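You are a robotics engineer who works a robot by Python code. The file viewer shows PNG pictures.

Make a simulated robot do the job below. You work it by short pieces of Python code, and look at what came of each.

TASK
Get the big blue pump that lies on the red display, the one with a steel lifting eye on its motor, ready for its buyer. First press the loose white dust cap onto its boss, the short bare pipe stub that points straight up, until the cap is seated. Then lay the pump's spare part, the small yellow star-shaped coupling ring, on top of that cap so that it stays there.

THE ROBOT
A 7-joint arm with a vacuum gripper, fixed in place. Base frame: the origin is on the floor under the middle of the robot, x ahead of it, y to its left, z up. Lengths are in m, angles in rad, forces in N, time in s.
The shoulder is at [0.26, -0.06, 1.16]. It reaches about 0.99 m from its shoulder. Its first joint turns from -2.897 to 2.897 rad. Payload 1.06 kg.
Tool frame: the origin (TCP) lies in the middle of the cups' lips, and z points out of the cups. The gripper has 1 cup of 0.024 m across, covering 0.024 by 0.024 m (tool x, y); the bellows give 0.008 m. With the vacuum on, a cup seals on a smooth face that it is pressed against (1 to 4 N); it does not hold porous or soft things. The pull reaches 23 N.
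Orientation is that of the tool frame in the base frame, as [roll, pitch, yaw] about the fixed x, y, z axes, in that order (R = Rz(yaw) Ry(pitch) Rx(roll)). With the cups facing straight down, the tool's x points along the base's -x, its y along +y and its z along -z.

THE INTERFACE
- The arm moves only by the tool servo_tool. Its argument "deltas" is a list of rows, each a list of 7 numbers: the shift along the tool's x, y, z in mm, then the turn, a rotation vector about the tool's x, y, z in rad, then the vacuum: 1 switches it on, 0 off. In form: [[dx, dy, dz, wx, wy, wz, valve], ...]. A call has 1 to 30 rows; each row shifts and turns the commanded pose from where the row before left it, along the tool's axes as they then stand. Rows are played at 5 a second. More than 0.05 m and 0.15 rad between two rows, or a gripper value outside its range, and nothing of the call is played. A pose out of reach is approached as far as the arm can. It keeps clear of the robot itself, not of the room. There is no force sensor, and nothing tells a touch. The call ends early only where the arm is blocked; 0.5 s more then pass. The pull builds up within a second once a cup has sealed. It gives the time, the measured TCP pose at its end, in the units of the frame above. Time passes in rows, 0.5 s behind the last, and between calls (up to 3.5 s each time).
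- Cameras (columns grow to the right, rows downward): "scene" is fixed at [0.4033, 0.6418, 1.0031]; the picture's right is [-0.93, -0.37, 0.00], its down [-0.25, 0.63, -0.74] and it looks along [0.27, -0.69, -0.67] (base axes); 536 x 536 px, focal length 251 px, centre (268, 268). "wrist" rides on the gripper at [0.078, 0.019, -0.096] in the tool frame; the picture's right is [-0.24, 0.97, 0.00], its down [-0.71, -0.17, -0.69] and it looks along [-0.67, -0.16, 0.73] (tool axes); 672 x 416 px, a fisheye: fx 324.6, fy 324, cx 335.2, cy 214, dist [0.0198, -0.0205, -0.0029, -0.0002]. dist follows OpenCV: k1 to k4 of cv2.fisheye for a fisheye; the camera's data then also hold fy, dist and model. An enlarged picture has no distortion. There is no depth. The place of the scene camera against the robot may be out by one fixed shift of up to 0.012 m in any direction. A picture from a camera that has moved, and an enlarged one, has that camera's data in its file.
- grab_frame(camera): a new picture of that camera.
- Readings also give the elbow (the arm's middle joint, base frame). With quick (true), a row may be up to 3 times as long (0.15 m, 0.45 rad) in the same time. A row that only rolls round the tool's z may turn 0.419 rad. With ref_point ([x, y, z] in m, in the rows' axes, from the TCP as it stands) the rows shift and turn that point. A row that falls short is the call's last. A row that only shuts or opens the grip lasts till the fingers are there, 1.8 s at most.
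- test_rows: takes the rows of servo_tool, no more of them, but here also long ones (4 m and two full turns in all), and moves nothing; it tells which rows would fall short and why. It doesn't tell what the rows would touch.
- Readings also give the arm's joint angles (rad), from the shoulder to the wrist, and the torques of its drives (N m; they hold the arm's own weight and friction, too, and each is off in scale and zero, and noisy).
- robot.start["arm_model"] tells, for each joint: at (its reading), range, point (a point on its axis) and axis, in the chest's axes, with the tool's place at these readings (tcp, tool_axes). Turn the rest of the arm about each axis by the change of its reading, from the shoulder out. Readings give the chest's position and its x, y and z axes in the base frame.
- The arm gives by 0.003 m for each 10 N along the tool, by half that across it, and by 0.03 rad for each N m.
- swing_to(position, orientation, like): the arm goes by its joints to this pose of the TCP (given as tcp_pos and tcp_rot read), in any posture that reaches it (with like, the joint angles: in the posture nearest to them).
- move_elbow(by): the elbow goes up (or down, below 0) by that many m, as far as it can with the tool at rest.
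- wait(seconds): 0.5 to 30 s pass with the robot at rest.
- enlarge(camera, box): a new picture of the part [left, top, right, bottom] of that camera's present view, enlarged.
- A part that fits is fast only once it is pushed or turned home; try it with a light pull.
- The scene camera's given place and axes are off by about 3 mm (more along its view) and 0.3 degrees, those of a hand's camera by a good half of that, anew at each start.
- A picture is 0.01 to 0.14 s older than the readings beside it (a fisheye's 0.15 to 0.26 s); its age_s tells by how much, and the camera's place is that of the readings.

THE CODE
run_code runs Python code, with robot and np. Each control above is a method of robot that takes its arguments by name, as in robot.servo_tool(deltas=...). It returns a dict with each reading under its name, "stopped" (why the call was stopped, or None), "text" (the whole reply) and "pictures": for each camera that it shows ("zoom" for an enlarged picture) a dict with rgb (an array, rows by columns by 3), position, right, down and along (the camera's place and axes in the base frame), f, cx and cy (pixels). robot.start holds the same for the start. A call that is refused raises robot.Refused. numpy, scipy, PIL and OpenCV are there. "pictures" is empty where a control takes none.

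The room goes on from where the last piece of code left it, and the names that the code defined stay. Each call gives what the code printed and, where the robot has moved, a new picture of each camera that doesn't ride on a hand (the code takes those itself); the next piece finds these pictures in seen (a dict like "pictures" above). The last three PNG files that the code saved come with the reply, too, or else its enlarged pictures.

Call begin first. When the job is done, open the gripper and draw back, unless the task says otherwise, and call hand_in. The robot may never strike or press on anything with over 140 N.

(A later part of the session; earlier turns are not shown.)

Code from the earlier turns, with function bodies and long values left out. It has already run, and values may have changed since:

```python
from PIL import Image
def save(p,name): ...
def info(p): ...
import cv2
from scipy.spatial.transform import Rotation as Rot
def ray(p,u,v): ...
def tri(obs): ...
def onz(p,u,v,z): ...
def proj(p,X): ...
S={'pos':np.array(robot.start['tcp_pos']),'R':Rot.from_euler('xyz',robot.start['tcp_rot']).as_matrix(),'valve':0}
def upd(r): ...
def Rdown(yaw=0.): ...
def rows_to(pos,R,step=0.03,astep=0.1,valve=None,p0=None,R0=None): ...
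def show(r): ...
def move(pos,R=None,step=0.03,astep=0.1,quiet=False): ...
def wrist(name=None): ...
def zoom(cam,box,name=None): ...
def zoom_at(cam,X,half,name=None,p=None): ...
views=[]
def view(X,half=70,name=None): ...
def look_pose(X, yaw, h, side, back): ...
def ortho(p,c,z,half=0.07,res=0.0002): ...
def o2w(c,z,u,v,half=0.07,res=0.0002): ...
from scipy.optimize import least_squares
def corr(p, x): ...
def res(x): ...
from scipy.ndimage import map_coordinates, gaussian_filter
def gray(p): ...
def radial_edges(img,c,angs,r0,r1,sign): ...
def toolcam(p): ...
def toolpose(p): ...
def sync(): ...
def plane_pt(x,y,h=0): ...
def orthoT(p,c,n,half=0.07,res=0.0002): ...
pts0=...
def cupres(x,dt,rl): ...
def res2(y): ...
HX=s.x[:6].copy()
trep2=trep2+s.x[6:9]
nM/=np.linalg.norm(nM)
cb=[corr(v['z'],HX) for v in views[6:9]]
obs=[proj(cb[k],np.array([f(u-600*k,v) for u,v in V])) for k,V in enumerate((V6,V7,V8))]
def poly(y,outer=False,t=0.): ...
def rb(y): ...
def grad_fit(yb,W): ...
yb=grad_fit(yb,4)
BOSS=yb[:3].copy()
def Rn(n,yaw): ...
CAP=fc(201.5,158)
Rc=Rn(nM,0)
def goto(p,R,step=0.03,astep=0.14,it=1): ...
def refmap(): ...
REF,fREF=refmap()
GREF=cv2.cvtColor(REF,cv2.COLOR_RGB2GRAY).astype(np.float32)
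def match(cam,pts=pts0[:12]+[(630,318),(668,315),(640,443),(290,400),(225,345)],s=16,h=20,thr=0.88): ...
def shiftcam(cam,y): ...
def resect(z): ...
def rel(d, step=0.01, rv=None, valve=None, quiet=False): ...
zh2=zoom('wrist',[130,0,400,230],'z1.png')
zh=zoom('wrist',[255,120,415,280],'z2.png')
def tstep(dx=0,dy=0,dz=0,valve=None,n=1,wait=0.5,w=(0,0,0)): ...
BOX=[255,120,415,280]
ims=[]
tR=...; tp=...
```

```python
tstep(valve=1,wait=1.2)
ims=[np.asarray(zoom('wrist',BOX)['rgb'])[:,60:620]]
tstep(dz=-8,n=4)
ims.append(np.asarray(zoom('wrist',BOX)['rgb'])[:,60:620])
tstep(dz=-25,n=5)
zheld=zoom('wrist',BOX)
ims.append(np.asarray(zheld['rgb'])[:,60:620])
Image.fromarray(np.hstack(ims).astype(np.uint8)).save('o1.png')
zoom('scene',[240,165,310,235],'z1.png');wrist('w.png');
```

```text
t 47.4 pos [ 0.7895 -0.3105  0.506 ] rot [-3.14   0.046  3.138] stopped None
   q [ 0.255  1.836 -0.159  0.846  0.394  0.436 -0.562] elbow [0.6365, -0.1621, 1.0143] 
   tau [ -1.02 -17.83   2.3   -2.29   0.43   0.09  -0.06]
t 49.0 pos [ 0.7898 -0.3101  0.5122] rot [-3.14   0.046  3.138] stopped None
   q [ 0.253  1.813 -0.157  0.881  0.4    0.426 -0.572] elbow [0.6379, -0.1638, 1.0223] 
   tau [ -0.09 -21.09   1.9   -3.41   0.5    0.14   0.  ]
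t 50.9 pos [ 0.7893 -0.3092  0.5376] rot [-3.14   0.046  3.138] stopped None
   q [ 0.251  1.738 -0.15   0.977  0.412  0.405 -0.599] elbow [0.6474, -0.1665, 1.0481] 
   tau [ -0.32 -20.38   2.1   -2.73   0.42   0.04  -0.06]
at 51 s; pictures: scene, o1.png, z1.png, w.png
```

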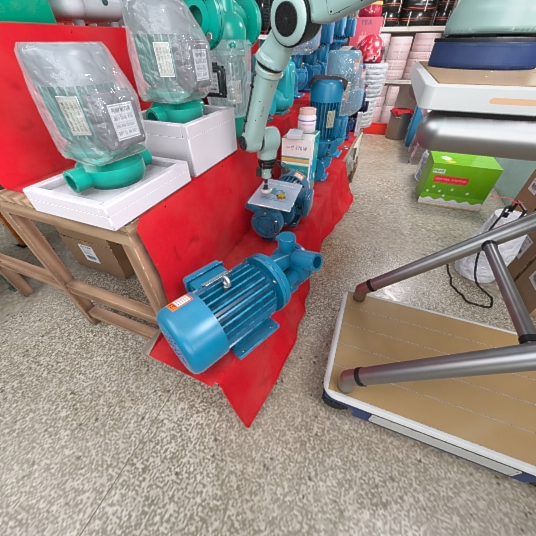

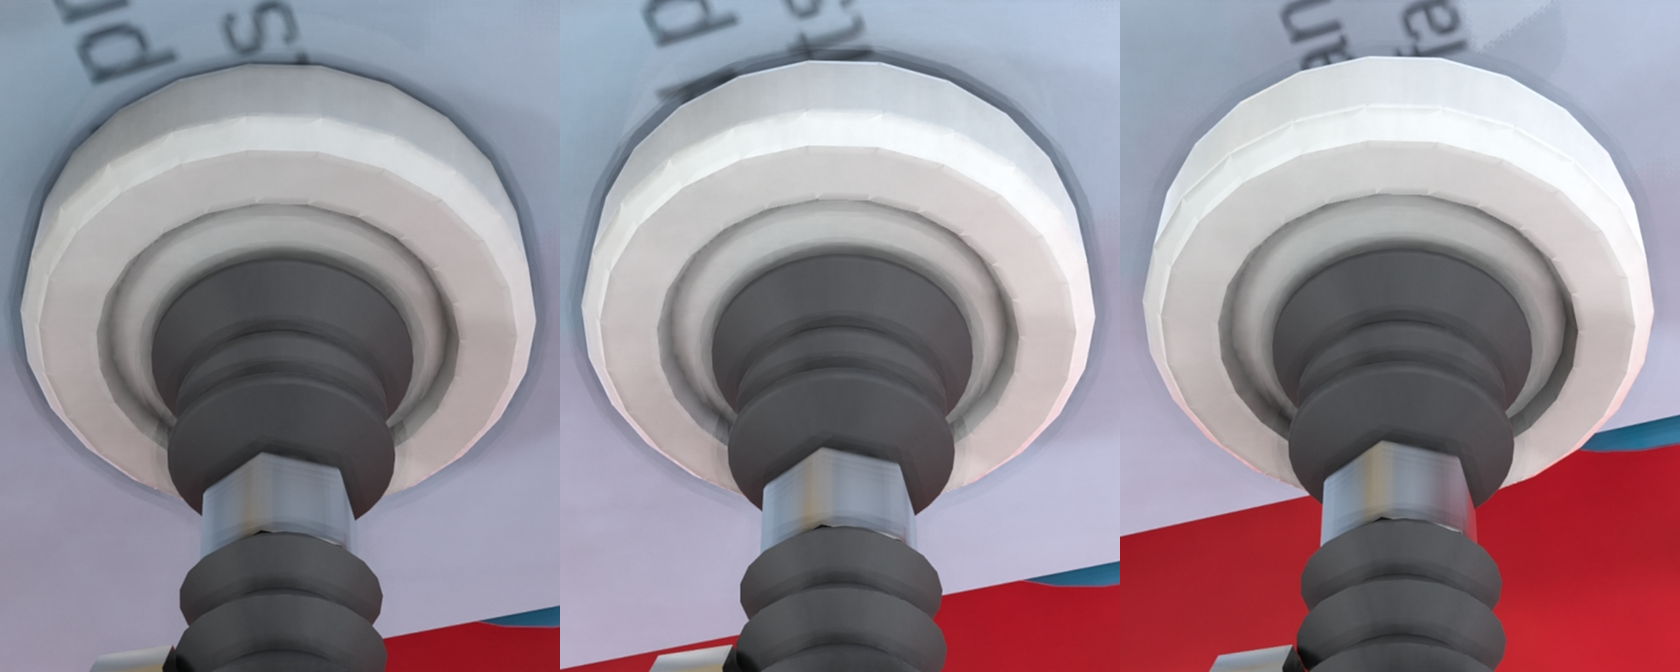

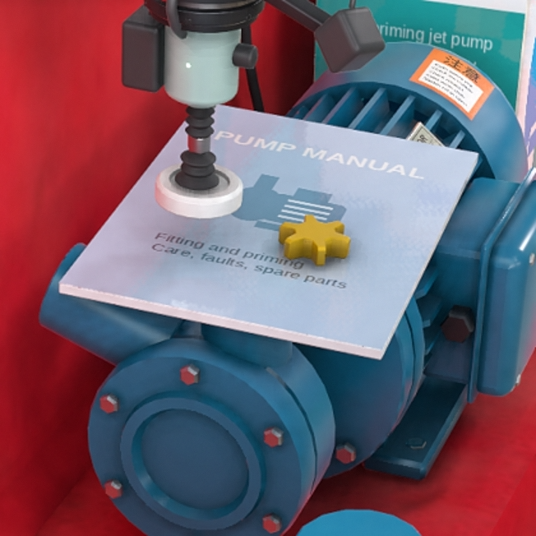

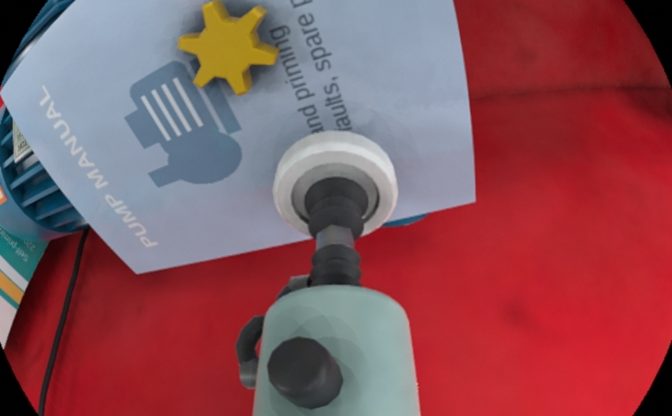

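```python
sync()
move([0.78,-0.30,0.61],Rdown(0),step=0.02,quiet=True)
sync()
move([BOSS[0],BOSS[1],0.61],Rdown(0),step=0.025,quiet=True)
w=goto(BOSS+[0,0,0.05],Rdown(0),step=0.015);save(w,'w.png')
zb=zoom('wrist',[235,50,435,250],'z1.png')
zoom('scene',[255,190,325,260],'z2.png');
```

```text
t 56.4 pos [ 0.5994 -0.0193  0.5776] rot [ 3.141  0.001 -3.141] stopped None
   q [-0.058  1.529  0.173  1.796  0.757 -0.251 -0.675] elbow [0.6752, -0.031, 1.1375] 
   tau [ -0.77 -19.65   1.71  -2.94   0.07   0.     0.09]
err mm [ 1.5359  0.1359 -0.8342] rot err [ 0.002  -0.0001 -0.0013]
at 57 s; pictures: scene, w.png, z1.png, z2.png
```

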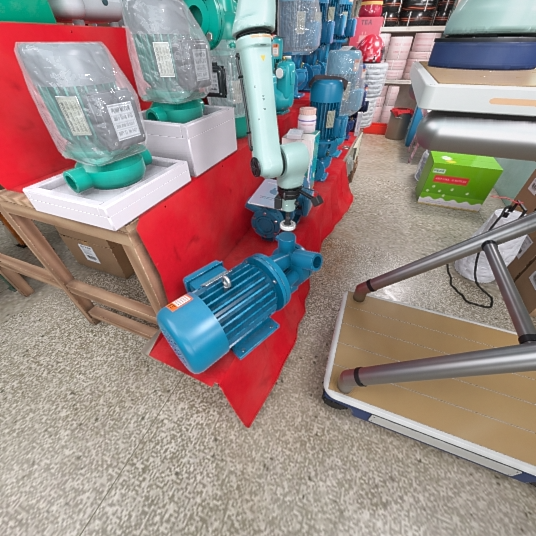

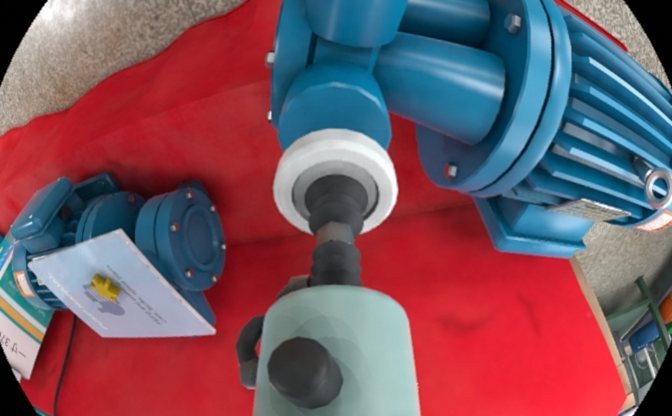

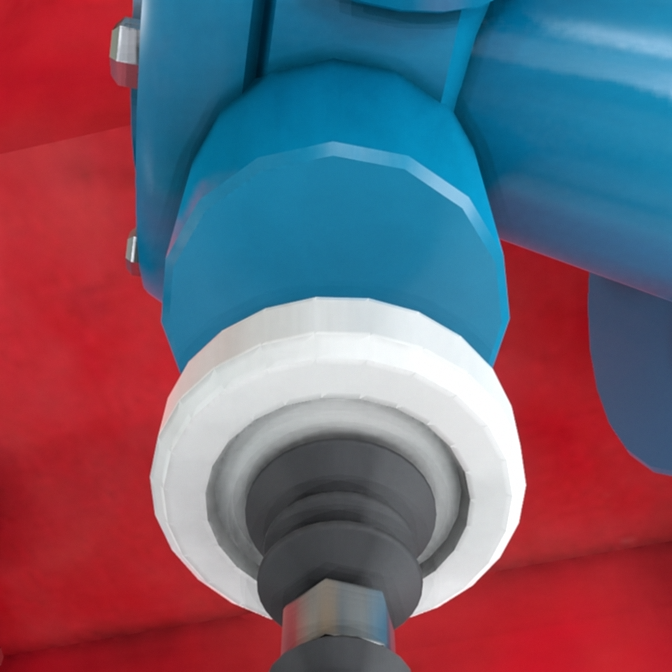

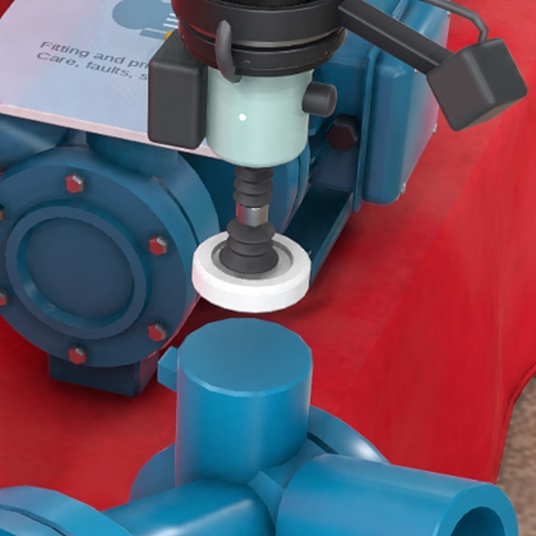

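```python
def tcam(z):
    q=toolcam(z);q['position']=trep2.copy();return corr(q,HX)
def ngon(c,r,N,ph,n=(0,0,1.)):
    n=np.array(n,float);n/=np.linalg.norm(n);ex=np.array([1,0,0])-n*n[0];ex/=np.linalg.norm(ex);ey=np.cross(n,ex)
    a=ph-np.arange(N)*2*np.pi/N
    return np.array(c)+r*(np.cos(a)[:,None]*ex+np.sin(a)[:,None]*ey)
def crop_big(p,box,sc,name):
    im=Image.fromarray(np.asarray(p['rgb']).astype(np.uint8)).crop(box);im=im.resize((im.width*sc,im.height*sc),Image.BICUBIC);im.save(name)
zc2=zoom('wrist',[265,115,405,255],'z1.png')
zb2=zoom('wrist',[270,60,400,190],'z2.png')
cc=corr(zb2,HX)
im=np.asarray(zb2['rgb']).astype(np.uint8).copy()
for o in (False,True):
    for q in proj(cc,poly(yb,o)): cv2.circle(im,(int(q[0]),int(q[1])),2,(255,255*o,0),-1)
Image.fromarray(im).save('z2.png')
```

```text
at 57 s; pictures: z1.png, z2.png
```

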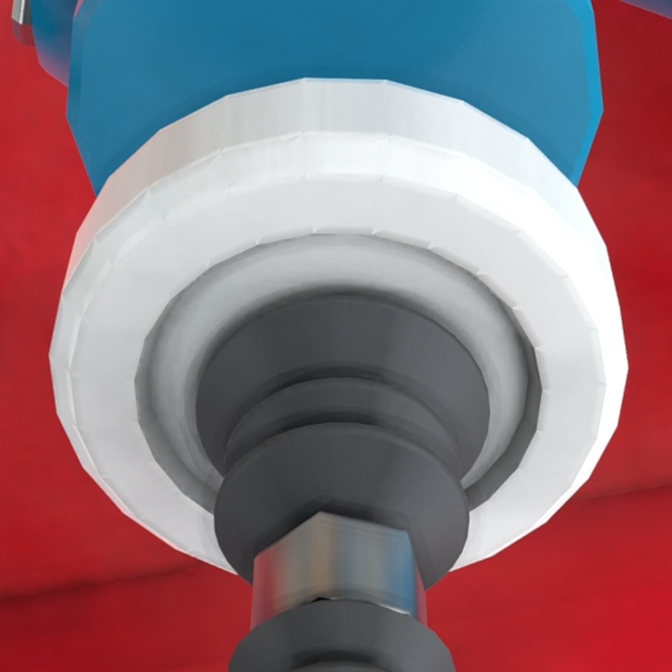

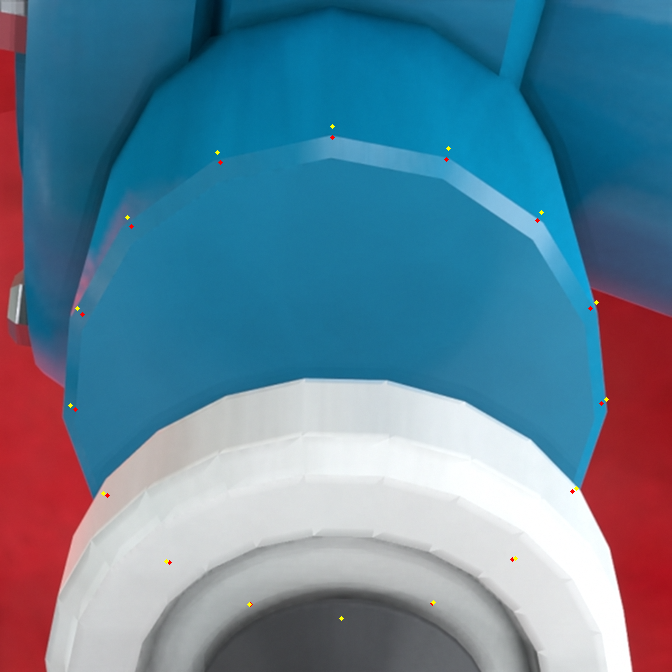

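```python
def edge_pick(cam,a3,b3,W,minG=1.5,img=None):
    a,b=proj(cam,np.array([a3,b3]));L=np.linalg.norm(b-a);d=(b-a)/L;nn=np.array([-d[1],d[0]])
    ss=np.arange(-W,W+.01,0.25);prof=0
    H_,W_=img.shape[:2]
    if min(*a,*b)<0 or max(a[0],b[0])>W_ or max(a[1],b[1])>H_: return None
    for t in np.linspace(0.2,0.8,13):
        q=a+(b-a)*t+ss[:,None]*nn-0.5
        prof=prof+np.stack([map_coordinates(img[...,c],[q[:,1],q[:,0]],order=1) for c in range(3)],1)/13
    g=np.linalg.norm(np.gradient(gaussian_filter(prof,(2,0)),axis=0),axis=1)*4;j=g.argmax()
    if g[j]>minG and 1<j<len(ss)-2: return (a+b)/2+ss[j]*nn
def dline(cam,a3,b3,q):
    a,b=proj(cam,np.array([a3,b3]));d=(b-a)/np.linalg.norm(b-a);return (q-a)@np.array([-d[1],d[0]])
def fimg(p): return gaussian_filter(np.asarray(p['rgb']).astype(float),(0.6,0.6,0))
def boss_edges(cam,y,W,held=None):
    img=fimg(cam);Pi,Po=poly(y),poly(y,True);E=[]
    for i in range(16):
        j=(i+1)%16;mid=(Pi[i]+Pi[j])/2;out=mid-y[:3];out/=np.linalg.norm(out)
        vd=cam['position']-mid;vd/=np.linalg.norm(vd);fac=out@vd
        for outer,Pp in ((False,Pi),(True,Po)):
            if not outer and fac<0.1: continue
            if outer and fac<-0.45: continue
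            if held is not None and held(proj(cam,Pp[[i,j]])): continue
            q=edge_pick(cam,Pp[i],Pp[j],W,1.2,img)
            if q is not None:E.append((i,outer,q))
    return E
bc=cb+[corr(zb2,HX)]
y0=yb.copy();y0[5]=0.0279;y0[7]=y0[8]=0.0016;y0[3:5]=0
sh=np.zeros((4,6))
# start values per view from hand-picked inner vertices
obs4=np.array([(332,158),(443,179),(533,238),(221,183),(133,246)],float)
idx=[np.linalg.norm(proj(bc[3],poly(y0))-o,axis=1).argmin() for o in obs4]
for k in range(4):
    ob,ii=(obs[k],list(range(16))) if k<3 else (obs4,idx)
    sh[k,:3]=least_squares(lambda t:np.r_[(proj(shiftcam(bc[k],np.r_[t,0,0,0]),poly(y0)[ii])-ob).ravel()/2,t/0.001],np.zeros(3),x_scale=0.001).x
print(sh*1000)
for W in (4,3,3):
    EE=[boss_edges(shiftcam(bc[k],sh[k]),y0,W,held=(lambda q:q[:,1].max()>430) if k==3 else None) for k in range(4)]
    def rr(v):
        y=v[:9];s_=v[9:].reshape(4,6);o=[]
        Pi,Po=poly(y),poly(y,True)
        for k in range(4):
            cam=shiftcam(bc[k],s_[k])
            for i,outer,q in EE[k]:
                Pp=Po if outer else Pi;o.append(dline(cam,Pp[i],Pp[(i+1)%16],q)/0.5)
        return np.r_[o,s_[:,:3].ravel()/0.0008,s_[:,3:].ravel()/0.002]
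    s_=least_squares(rr,np.r_[y0,sh.ravel()],loss='soft_l1',x_scale=0.001);y0=s_.x[:9];sh=s_.x[9:].reshape(4,6)
    print([len(e) for e in EE],y0,np.median(np.abs(s_.fun[:-24]))*0.5)
print(sh*1000)
ims=[]
for k in range(4):
    im=np.asarray(bc[k]['rgb']).astype(np.uint8).copy()
    for o in (False,True):
        for q in proj(shiftcam(bc[k],sh[k]),poly(y0,o)): cv2.circle(im,(int(q[0]),int(q[1])),1,(255,255*o,0),-1)
    ims.append(im[100:600,30:630])
Image.fromarray(np.vstack([np.hstack(ims[:2]),np.hstack(ims[2:])])).save('o1.png')
tp,tR=toolpose(shiftcam(zb2,sh[3]));print('tool-boss mm',(tp-y0[:3])*1000)
```

```text
[[ 0.7349 -0.2582 -1.7085  0.      0.      0.    ]
 [-0.5804  1.9349 -2.3539  0.      0.      0.    ]
 [ 0.6741 -1.6238 -2.1672  0.      0.      0.    ]
 [-0.8767  0.3275 -1.2999  0.      0.      0.    ]]
[16, 18, 17, 14] [ 0.5989 -0.0213  0.5279 -0.0013  0.0002  0.     -1.3961  0.      0.0016] 0.07357641303417067
[4, 1, 0, 0] [ 0.603  -0.0188  0.5202  0.0888 -0.1132 -0.0001 -1.2045  0.      0.0016] 1.7405010710150467e-09
[4, 2, 0, 0] [ 0.6029 -0.0189  0.5198 -0.0286 -0.0305  0.0004 -1.0568  0.      0.0016] 7.992989643303968e-10
[[ 0.  0.  0.  0. -0.  0.]
 [-0. -0. -0. -0.  0.  0.]
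 [-0. -0.  0.  0.  0.  0.]
 [-0. -0. -0.  0.  0.  0.]]
tool-boss mm [-2.4143 -2.2575 56.7183]
at 57 s; pictures: o1.png
```

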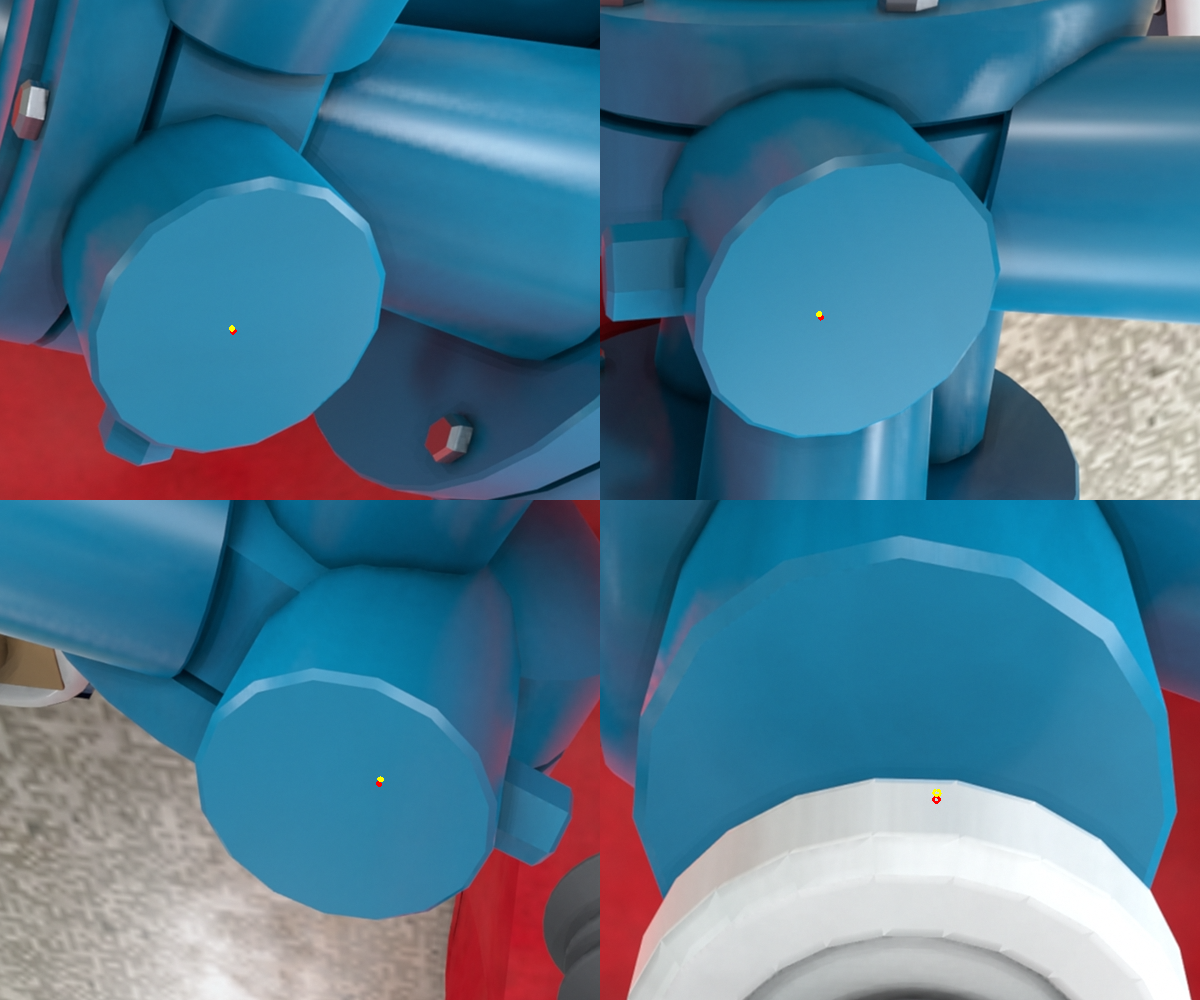

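```python
def lsq(fun,x0,scale,**k):
    x0=np.array(x0,float);scale=np.array(scale,float)*np.ones(len(x0))
    s=least_squares(lambda d:fun(x0+d*scale),np.zeros(len(x0)),**k);s.x=x0+s.x*scale;return s
y0=yb.copy();y0[5]=0.0279;y0[7]=y0[8]=0.0016;y0[3:5]=0;y0[2]+=0.0007
sh=np.zeros((4,6))
for k in range(4):
    ob,ii=(obs[k],list(range(16))) if k<3 else (obs4,idx)
    sh[k,:3]=lsq(lambda t:np.r_[(proj(shiftcam(bc[k],np.r_[t,0,0,0]),poly(y0)[ii])-ob).ravel()/2,t/0.0005],np.zeros(3),0.001).x
for W in (5,4,3,3):
    EE=[boss_edges(shiftcam(bc[k],sh[k]),y0,W,held=(lambda q:q[:,1].max()>430) if k==3 else None) for k in range(4)]
    s_=lsq(rr,np.r_[y0,sh.ravel()],0.001,loss='soft_l1');y0=s_.x[:9];sh=s_.x[9:].reshape(4,6)
    print([len(e) for e in EE],y0,np.median(np.abs(s_.fun[:-24]))*0.5,np.abs(s_.fun[:-24]).max()*0.5)
print(sh*1000)
ims=[]
for k in range(4):
    im=np.asarray(bc[k]['rgb']).astype(np.uint8).copy()
    for o in (False,True):
        for q in proj(shiftcam(bc[k],sh[k]),poly(y0,o)): cv2.circle(im,(int(q[0]),int(q[1])),1,(255,255*o,0),-1)
    ims.append(im[100:600,30:630])
Image.fromarray(np.vstack([np.hstack(ims[:2]),np.hstack(ims[2:])])).save('o1.png')
tp,tR=toolpose(shiftcam(zb2,sh[3]));print('tool-boss mm',(tp-y0[:3])*1000)
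```

```text
[17, 18, 17, 14] [ 0.599  -0.0214  0.5278 -0.0004 -0.0008  0.0058 -1.1887  0.0003  0.0016] 0.07255604373001032 0.2868006210087327
[0, 0, 0, 12] [ 0.6141 -0.0253  0.502   0.0121 -0.0053  0.     -2.7537 -0.      0.0017] 0.1276127849554522 0.3046428755708505
[0, 0, 0, 1] [ 0.6141 -0.0254  0.502   0.0121 -0.0053  0.0001 -2.7537  0.0001  0.0017] 2.127008482866399e-11 2.127008482866399e-11
[0, 1, 0, 1] [ 0.6142 -0.0256  0.5019  0.0121 -0.0053  0.     -2.7537 -0.      0.0018] 2.83603266163493e-11 3.802634057988274e-11
[[-0. -0.  0.  0. -0. -0.]
 [-0.  0.  0.  0.  0.  0.]
 [-0. -0.  0.  0. -0. -0.]
 [ 0.  0. -0.  0. -0.  0.]]
tool-boss mm [-13.7495   4.4124  74.6469]
at 57 s; pictures: o1.png
```

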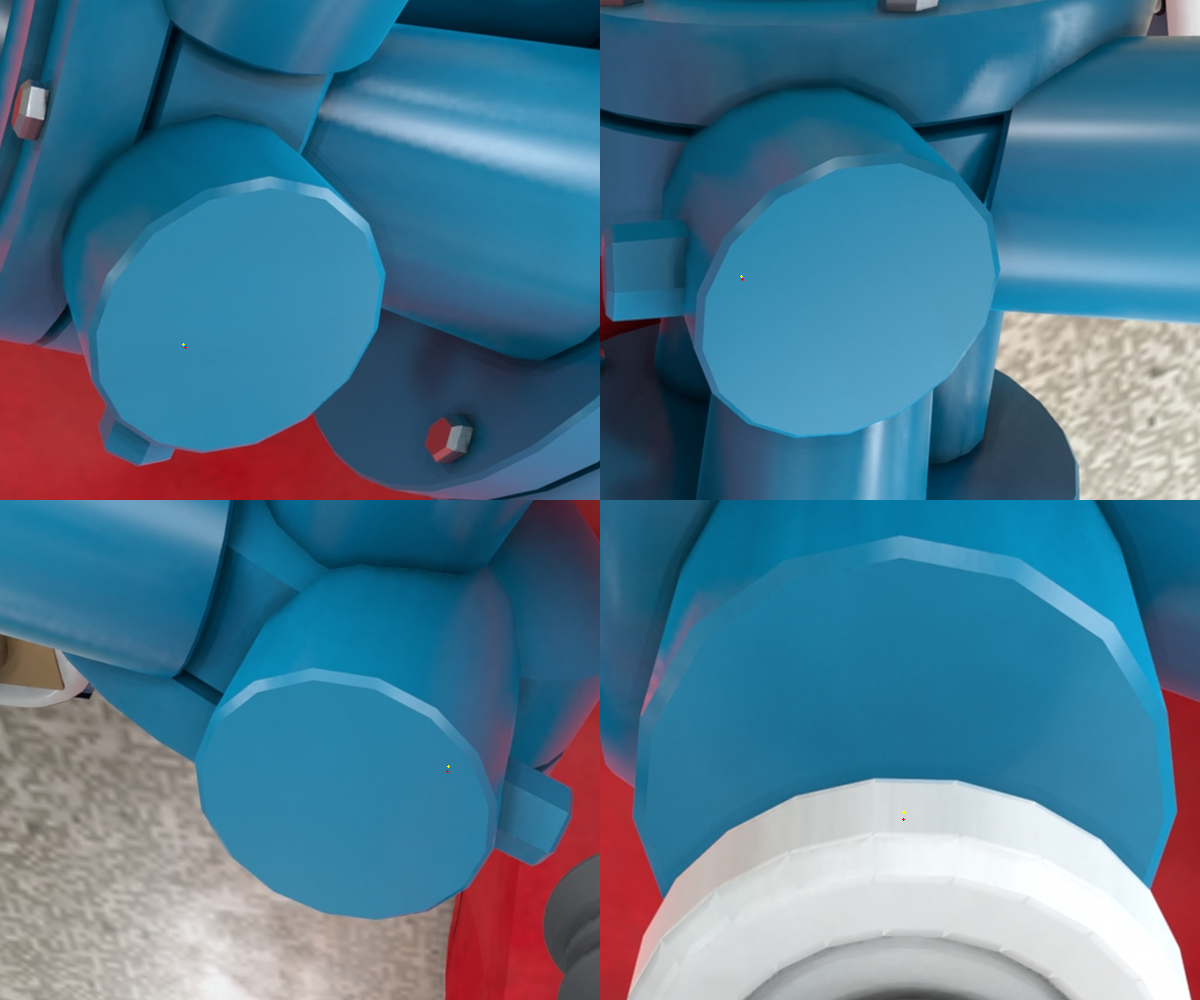

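```python
y0=yb.copy();y0[5]=0.0279;y0[7]=y0[8]=0.0016;y0[3:5]=0;y0[2]+=0.0007
sh=np.zeros((4,6))
for k in range(4):
    ob,ii=(obs[k],list(range(16))) if k<3 else (obs4,idx)
    sh[k,:3]=lsq(lambda t:np.r_[(proj(shiftcam(bc[k],np.r_[t,0,0,0]),poly(y0)[ii])-ob).ravel()/2,t/0.0005],np.zeros(3),0.001).x
rr2=lambda v:np.r_[(v[6]-0.174)/0.001,rr(v)]
for W in (5,4,3,3):
    EE=[boss_edges(shiftcam(bc[k],sh[k]),y0,W,held=(lambda q:q[:,1].max()>430) if k==3 else None) for k in range(4)]
    s_=lsq(rr2,np.r_[y0,sh.ravel()],0.001,loss='soft_l1');y0=s_.x[:9];sh=s_.x[9:].reshape(4,6)
    print([len(e) for e in EE],y0,np.median(np.abs(s_.fun[:-24]))*0.5,np.abs(s_.fun[:-24]).max()*0.5)
print(sh*1000, y0[5:]*1000)
ims=[]
for k in range(4):
    im=np.asarray(bc[k]['rgb']).astype(np.uint8).copy()
    for o in (False,True):
        for q in proj(shiftcam(bc[k],sh[k]),poly(y0,o)): cv2.circle(im,(int(q[0]),int(q[1])),1,(255,255*o,0),-1)
    ims.append(im[100:600,30:630])
Image.fromarray(np.vstack([np.hstack(ims[:2]),np.hstack(ims[2:])])).save('o1.png')
tp,tR=toolpose(shiftcam(zb2,sh[3]));print('tool-boss mm',(tp-y0[:3])*1000)
# cap in the tool frame, from hand-picked vertices
tc=tcam(zc2)
for nm,z0,pts in [('top outer',-0.0035,[(302,173),(377,174),(447,194),(510,228),(560,275),(595,330),(606,385),(70,375),(82,320),(112,266),(162,222),(228,190)]),
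   ('inner',-0.0035,[(316,232),(376,233),(430,248),(479,273),(517,308),(537,349),(542,393),(135,381),(144,337),(170,297),(209,264),(260,242)]),
   ('bottom',0.0075,[(305,78),(385,80),(463,101),(533,140),(580,190),(228,95),(160,130),(105,182)])]:
    P=np.array([onz(tc,u,v,z0) for u,v in pts])
    s=lsq(lambda c:np.hypot(P[:,0]-c[0],P[:,1]-c[1])-c[2],[0,0,0.02],0.001);print(nm,s.x*1000,np.std(s.fun)*1000)
```

```text
[17, 18, 17, 14] [ 0.5989 -0.0215  0.5283  0.0009  0.0025  0.0281  0.174   0.0015  0.0016] 0.09676221212910135 1.6093275970675247
[16, 18, 17, 13] [ 0.5989 -0.0214  0.5283  0.0003  0.0015  0.0281  0.174   0.0015  0.0016] 0.06135711528583287 1.7389797331460508
[16, 18, 17, 13] [ 0.5989 -0.0215  0.5283  0.0006  0.002   0.0281  0.174   0.0015  0.0016] 0.07888853195621032 1.7008494357260193
[16, 18, 17, 13] [ 0.5989 -0.0215  0.5283  0.0015  0.0013  0.0281  0.174   0.0015  0.0016] 0.0742777692097885 1.6356487101697663
[[ 0.2558 -0.6029 -0.0496 -0.1462 -0.353  -0.3748]
 [-0.0116  0.5273  0.1357  0.838   1.3472 -0.0413]
 [ 0.4281 -0.2988  0.378  -1.8329 -1.4629  0.3852]
 [-0.9407  0.3506 -0.5033  0.5231  0.6647  0.0841]] [ 28.1411 173.9999   1.512    1.6284]
tool-boss mm [ 0.6062  0.6655 47.7068]
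top outer [ 2.9469  0.2637 22.0032] 0.1677593441103659
inner [ 3.1249  0.5385 16.9032] 0.07381945830085426
bottom [ 2.5272  0.4427 24.3095] 0.030396914939655878
at 57 s; pictures: o1.png
```

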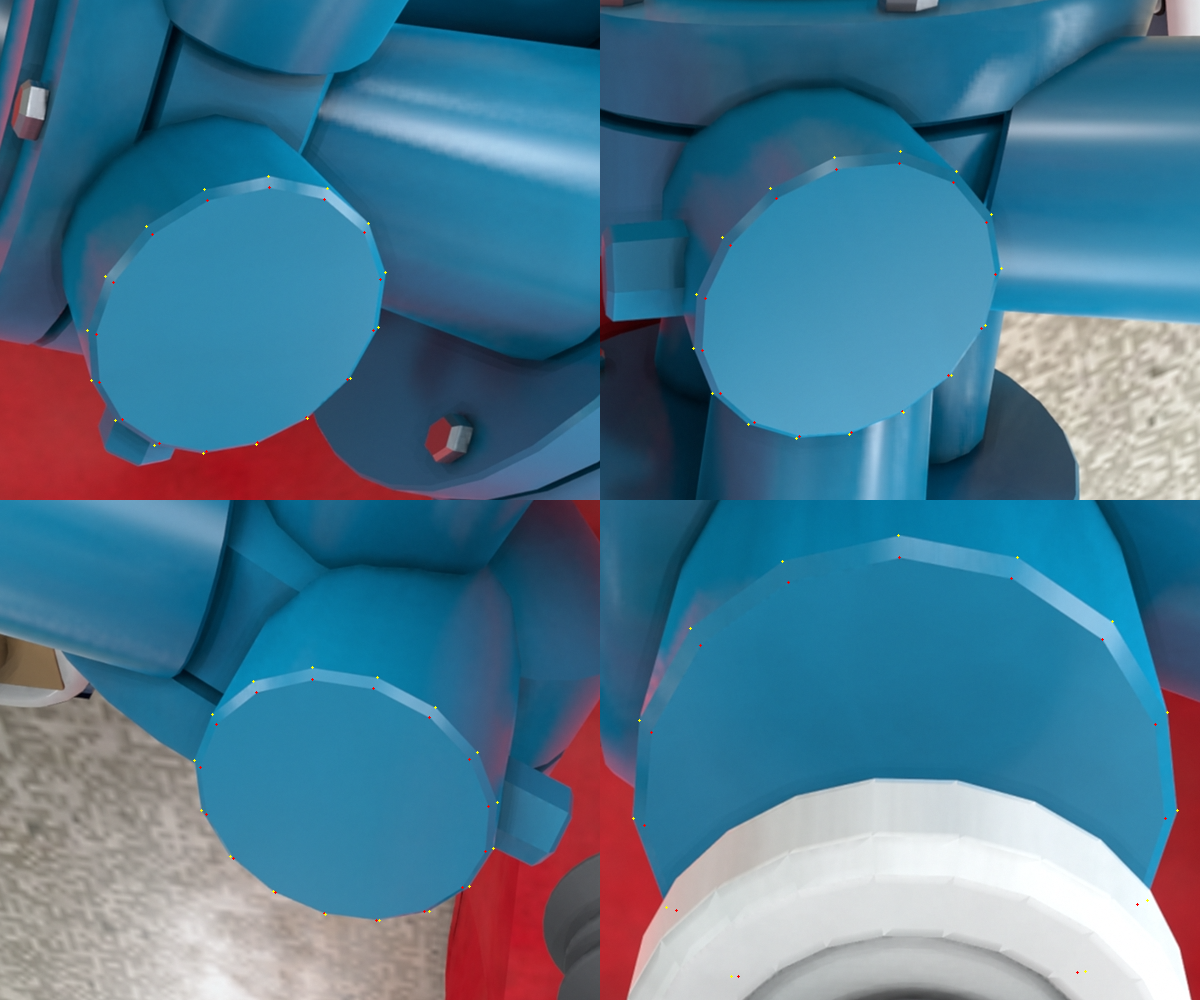

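```python
YB=y0.copy();YB[3:5]=0;BOSS=YB[:3].copy()
sync();print(Rot.from_matrix(S['R']@Rdown(0).T).as_rotvec(), Rot.from_euler('xyz',S['r']['tcp_rot']).as_matrix()[:,2])
rel([-0.00016,-0.00117,-0.033],step=0.008)
robot.wait(seconds=0.5)
zb3=zoom('wrist',[255,85,415,245],'z1.png')
zs=zoom('scene',[267,215,307,255],'z2.png')
def boss_resect(z,sh0,vmax=None,Ws=(8,4,3),name=None):
    cam=corr(z,HX);y=np.array(sh0,float)
    for W in Ws:
        E=boss_edges(shiftcam(cam,y),YB,W,held=vmax)
        Pi,Po=poly(YB),poly(YB,True)
        f_=lambda y:np.r_[[dline(shiftcam(cam,y),(Po if o else Pi)[i],(Po if o else Pi)[(i+1)%16],q)/0.5 for i,o,q in E],y[:3]/0.001,y[3:]/0.002]
        s=lsq(f_,y,0.001,loss='soft_l1');y=s.x
    print('edges',len(E),'shift',y*1000,'res',np.round(s.fun[:-6]*0.5,1))
    tp,tR=toolpose(shiftcam(z,y));print('tool-boss mm',(tp-BOSS)*1000,'axis',tR[:,2])
    if name:
        im=np.asarray(z['rgb']).astype(np.uint8).copy()
        for o in (False,True):
            for q in proj(shiftcam(cam,y),poly(YB,o)): cv2.circle(im,(int(q[0]),int(q[1])),2,(255,255*o,0),-1)
        Image.fromarray(im).save(name)
    return y,tp,tR
im=np.asarray(zb3['rgb']).astype(np.uint8).copy()
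for o in (False,True):
    for q in proj(corr(zb3,HX),poly(YB,o)): cv2.circle(im,(int(q[0]),int(q[1])),2,(255,255*o,0),-1)
Image.fromarray(im).save('z1.png')
```

```text
[ 0.002  -0.0001 -0.0013] [ 0.001   0.0006 -1.    ]
t 58.3 pos [ 0.6012 -0.0207  0.543 ] rot [ 3.141  0.001 -3.141] stopped None
   q [-0.07   1.609  0.161  1.705  0.745 -0.234 -0.667] elbow [0.6698, -0.0234, 1.1048] 
   tau [ -0.94 -18.99   1.82  -2.45   0.12   0.22   0.08]
at 59 s; pictures: scene, z2.png, z1.png
```

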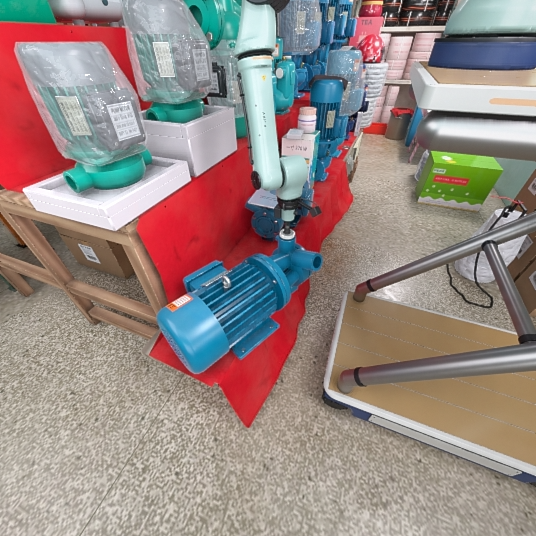

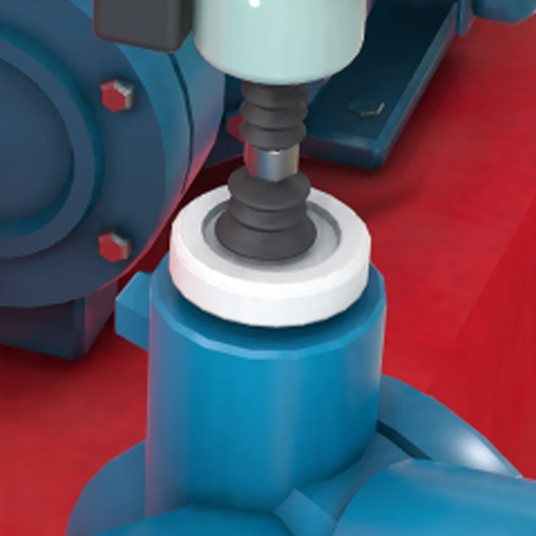

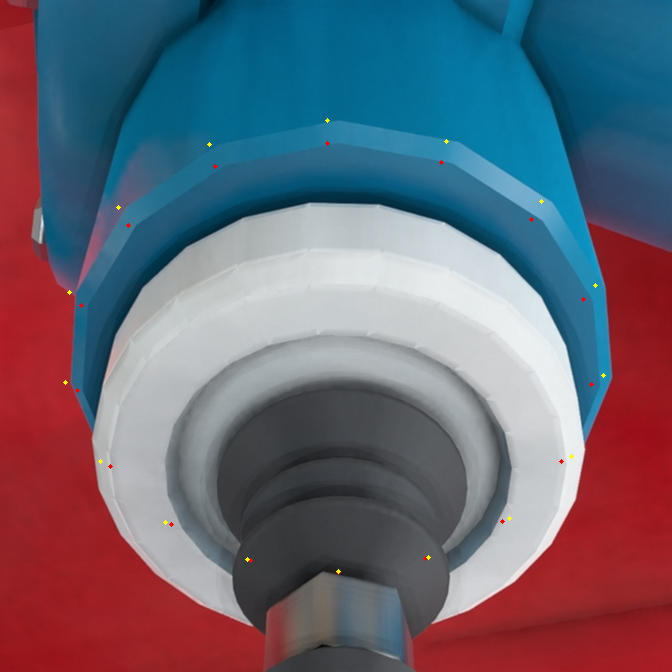

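```python
y,tp,tR=boss_resect(zb3,[0,-0.0006,0,0,0,0],vmax=lambda q:q[:,1].max()>420,Ws=(5,4,3),name='z1.png')
capT=np.array([0.00045,0.0005,0.0105])
print('cap bottom centre - boss',(tp+tR@capT-BOSS)*1000)
```

```text
edges 14 shift [ 0.2568 -0.9616 -0.9213  0.5077 -0.0255 -0.1998] res [-0.3 -0.  -0.  -0.   0.2  0.   0.3 -0.2  0.  -0.2 -0.2  0.1  0.1  0.1]
tool-boss mm [ 1.3594 -0.4226 14.1293] axis [ 0.0002  0.0034 -1.    ]
cap bottom centre - boss [0.9125 0.1145 3.631 ]
at 59 s; pictures: z1.png
```

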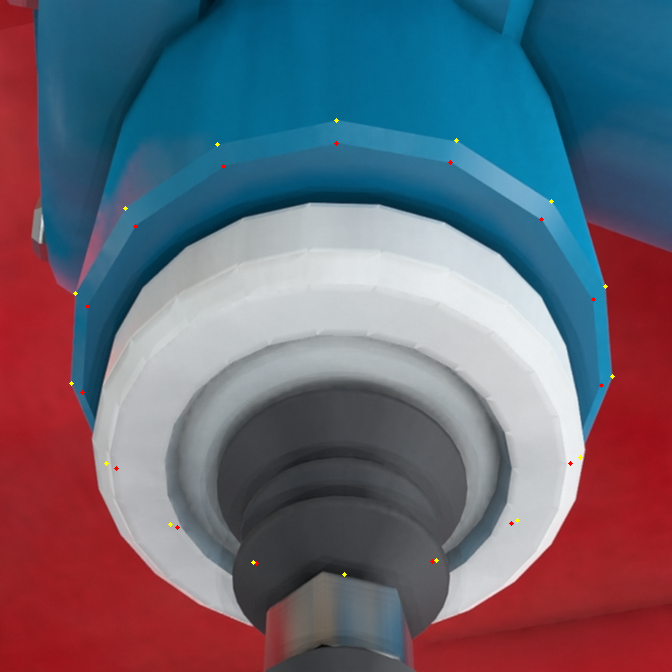

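```python
SB=[267,215,307,255];WB=[255,85,415,245]
log=[]
def snap():
    a=zoom('wrist',WB);b=zoom('scene',SB);log.append((a,b));return a,b
def strip(L,name='o1.png'):
    top=np.hstack([cv2.resize(np.asarray(a['rgb']).astype(np.uint8),(420,420),interpolation=cv2.INTER_AREA) for a,b in L])
    bot=np.hstack([np.asarray(b['rgb']).astype(np.uint8)[60:440,58:478] for a,b in L])
    Image.fromarray(np.vstack([top,bot])).save(name)
log.append((zb3,zs))
depth=0
for d in (2,2,2):
    tstep(dz=d,n=1);depth+=d;snap()
strip(log[-4:])
```

```text
t 59.8 pos [ 0.6003 -0.0222  0.5414] rot [ 3.141 -0.001 -3.141] stopped None
   q [-0.07   1.613  0.159  1.702  0.745 -0.234 -0.667] elbow [0.6692, -0.026, 1.1018] 
   tau [ -0.18 -20.4    2.    -2.85   0.07   0.11   0.  ]
t 60.7 pos [ 0.6011 -0.0211  0.54  ] rot [ 3.141 -0.001 -3.141] stopped None
   q [-0.072  1.616  0.157  1.696  0.745 -0.23  -0.665] elbow [0.6703, -0.0269, 1.1002] 
   tau [  0.29 -20.37   2.86  -2.57   0.07  -0.03   0.02]
t 61.8 pos [ 0.5993 -0.0204  0.5389] rot [ 3.139 -0.004  3.141] stopped None
   q [-0.077  1.62   0.154  1.691  0.749 -0.223 -0.663] elbow [0.6676, -0.0227, 1.1025] 
   tau [  0.17 -20.26   1.12  -3.78  -0.13  -0.37  -0.01]
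at 62 s; pictures: scene, o1.png
```

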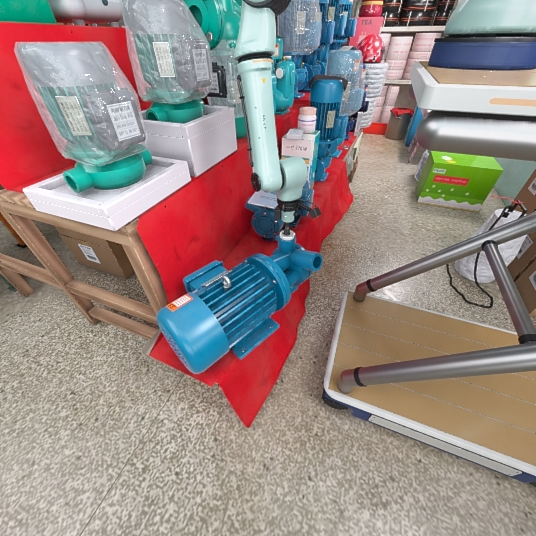

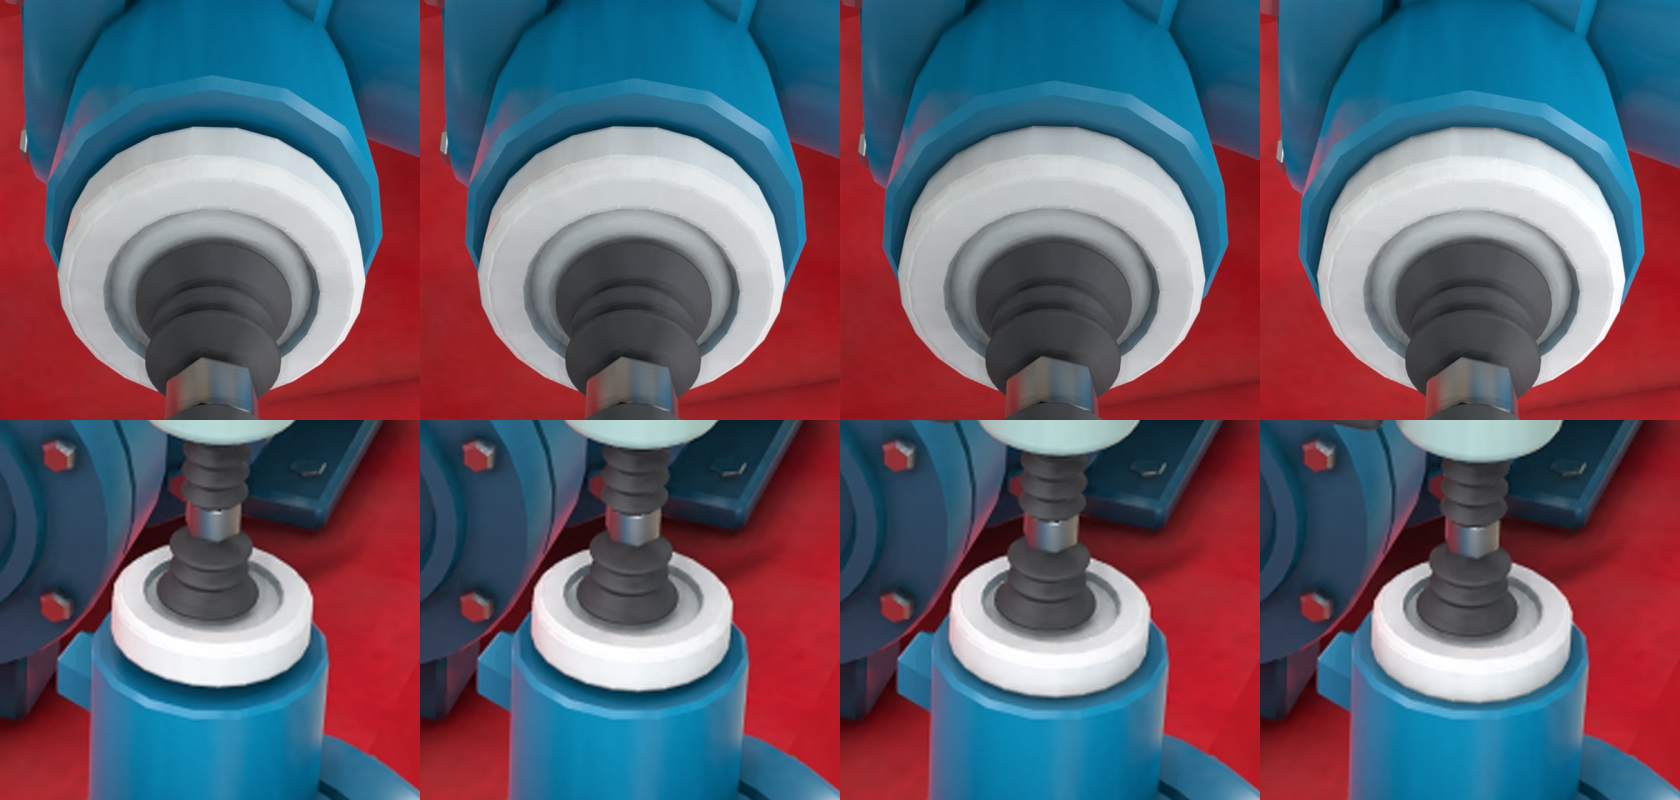

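```python
a,b=log[-1]
save(b,'z2.png')
im=np.asarray(a['rgb']).astype(np.uint8).copy()
for o in (False,True):
    for q in proj(corr(a,HX),poly(YB,o)): cv2.circle(im,(int(q[0]),int(q[1])),2,(255,255*o,0),-1)
Image.fromarray(im).save('z1.png')
def boss_resect2(z,v0,v1,vmax=420,name=None):
    # v0,v1: picture places of the nearest outer vertex and of the right-hand extreme outer vertex
    cam=corr(z,HX);P=poly(YB,True);uv=proj(cam,P)
    ii=[np.linalg.norm(uv-np.array(v),axis=1).argmin() for v in (v0,v1)]
    t=lsq(lambda t:np.r_[(proj(shiftcam(cam,np.r_[t,0,0,0]),P[ii])-np.array([v0,v1])).ravel()/2,t/0.001],np.zeros(3),0.001).x
    return boss_resect(z,np.r_[t,0,0,0],vmax=lambda q:q[:,1].max()>vmax,Ws=(5,4,3),name=name)
y,tp,tR=boss_resect2(a,(338,145),(614,404),440)
im,f=orthoT(shiftcam(corr(a,HX),y),BOSS,[0,0,1],half=0.035,res=0.0001);im=im.copy()
for r_ in (0.025,0.0281): cv2.circle(im,(350,350),int(r_/0.0001),(255,0,0),1)
Image.fromarray(im).save('o1.png')
```

```text
edges 14 shift [-0.7612 -0.8231  0.1752  0.5765  0.1895 -0.2474] res [-0.2  0.   0.   0.   0.3 -0.2  0.3 -0.2  0.  -0.2  0.  -0.  -0.   0.2]
tool-boss mm [ 1.1783 -0.0368  9.7226] axis [-0.0036  0.0038 -1.    ]
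at 62 s; pictures: z2.png, z1.png, o1.png
```

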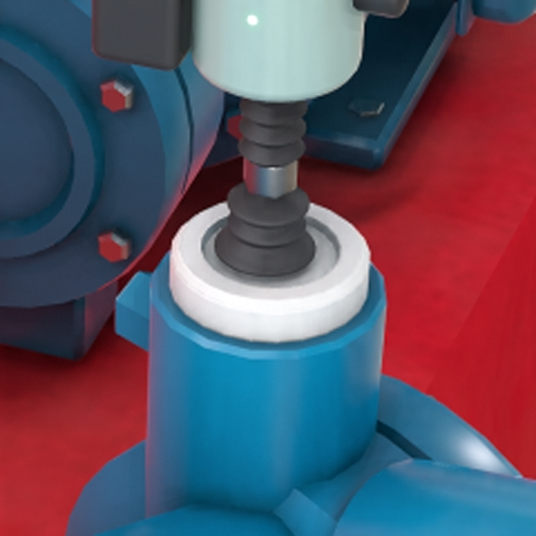

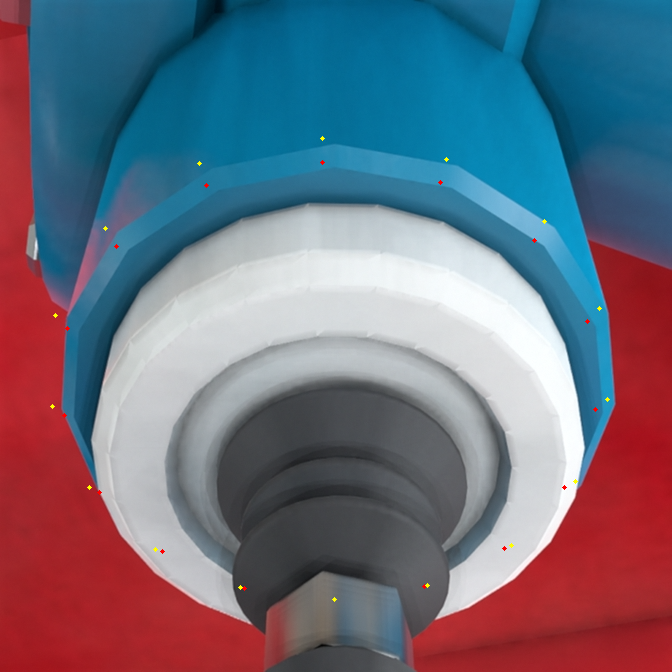

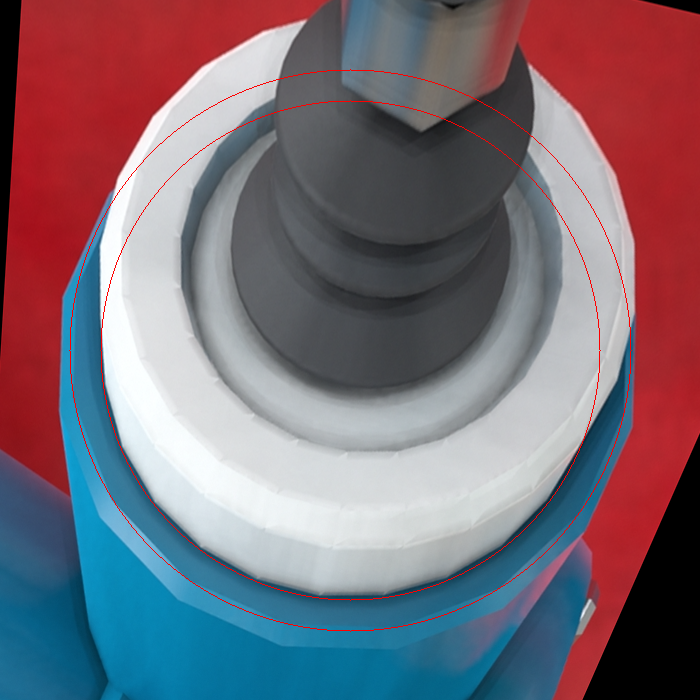

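```python
for d in (2,2,2):
    tstep(dz=d,n=1);depth+=d;snap()
strip(log[-4:]);print(depth)
```

```text
t 62.7 pos [ 0.5995 -0.0214  0.5385] rot [ 3.139 -0.004  3.141] stopped None
   q [-0.079  1.621  0.154  1.689  0.749 -0.223 -0.663] elbow [0.6705, -0.0205, 1.1002] 
   tau [  0.72 -18.01   0.22  -4.58  -0.25  -0.35  -0.01]
t 63.6 pos [ 0.5998 -0.0213  0.5367] rot [ 3.139 -0.003  3.141] stopped None
   q [-0.079  1.623  0.154  1.686  0.747 -0.225 -0.661] elbow [0.6687, -0.0236, 1.102] 
   tau [  1.08 -13.74  -0.8   -3.01  -0.12  -0.18  -0.1 ]
t 64.6 pos [ 0.599  -0.0213  0.5363] rot [ 3.139 -0.004  3.141] stopped None
   q [-0.08   1.627  0.152  1.682  0.747 -0.222 -0.661] elbow [0.6709, -0.0201, 1.0959] 
   tau [  0.81 -15.62   0.38  -4.23  -0.24  -0.3    0.  ]
12
at 65 s; pictures: scene, o1.png
```

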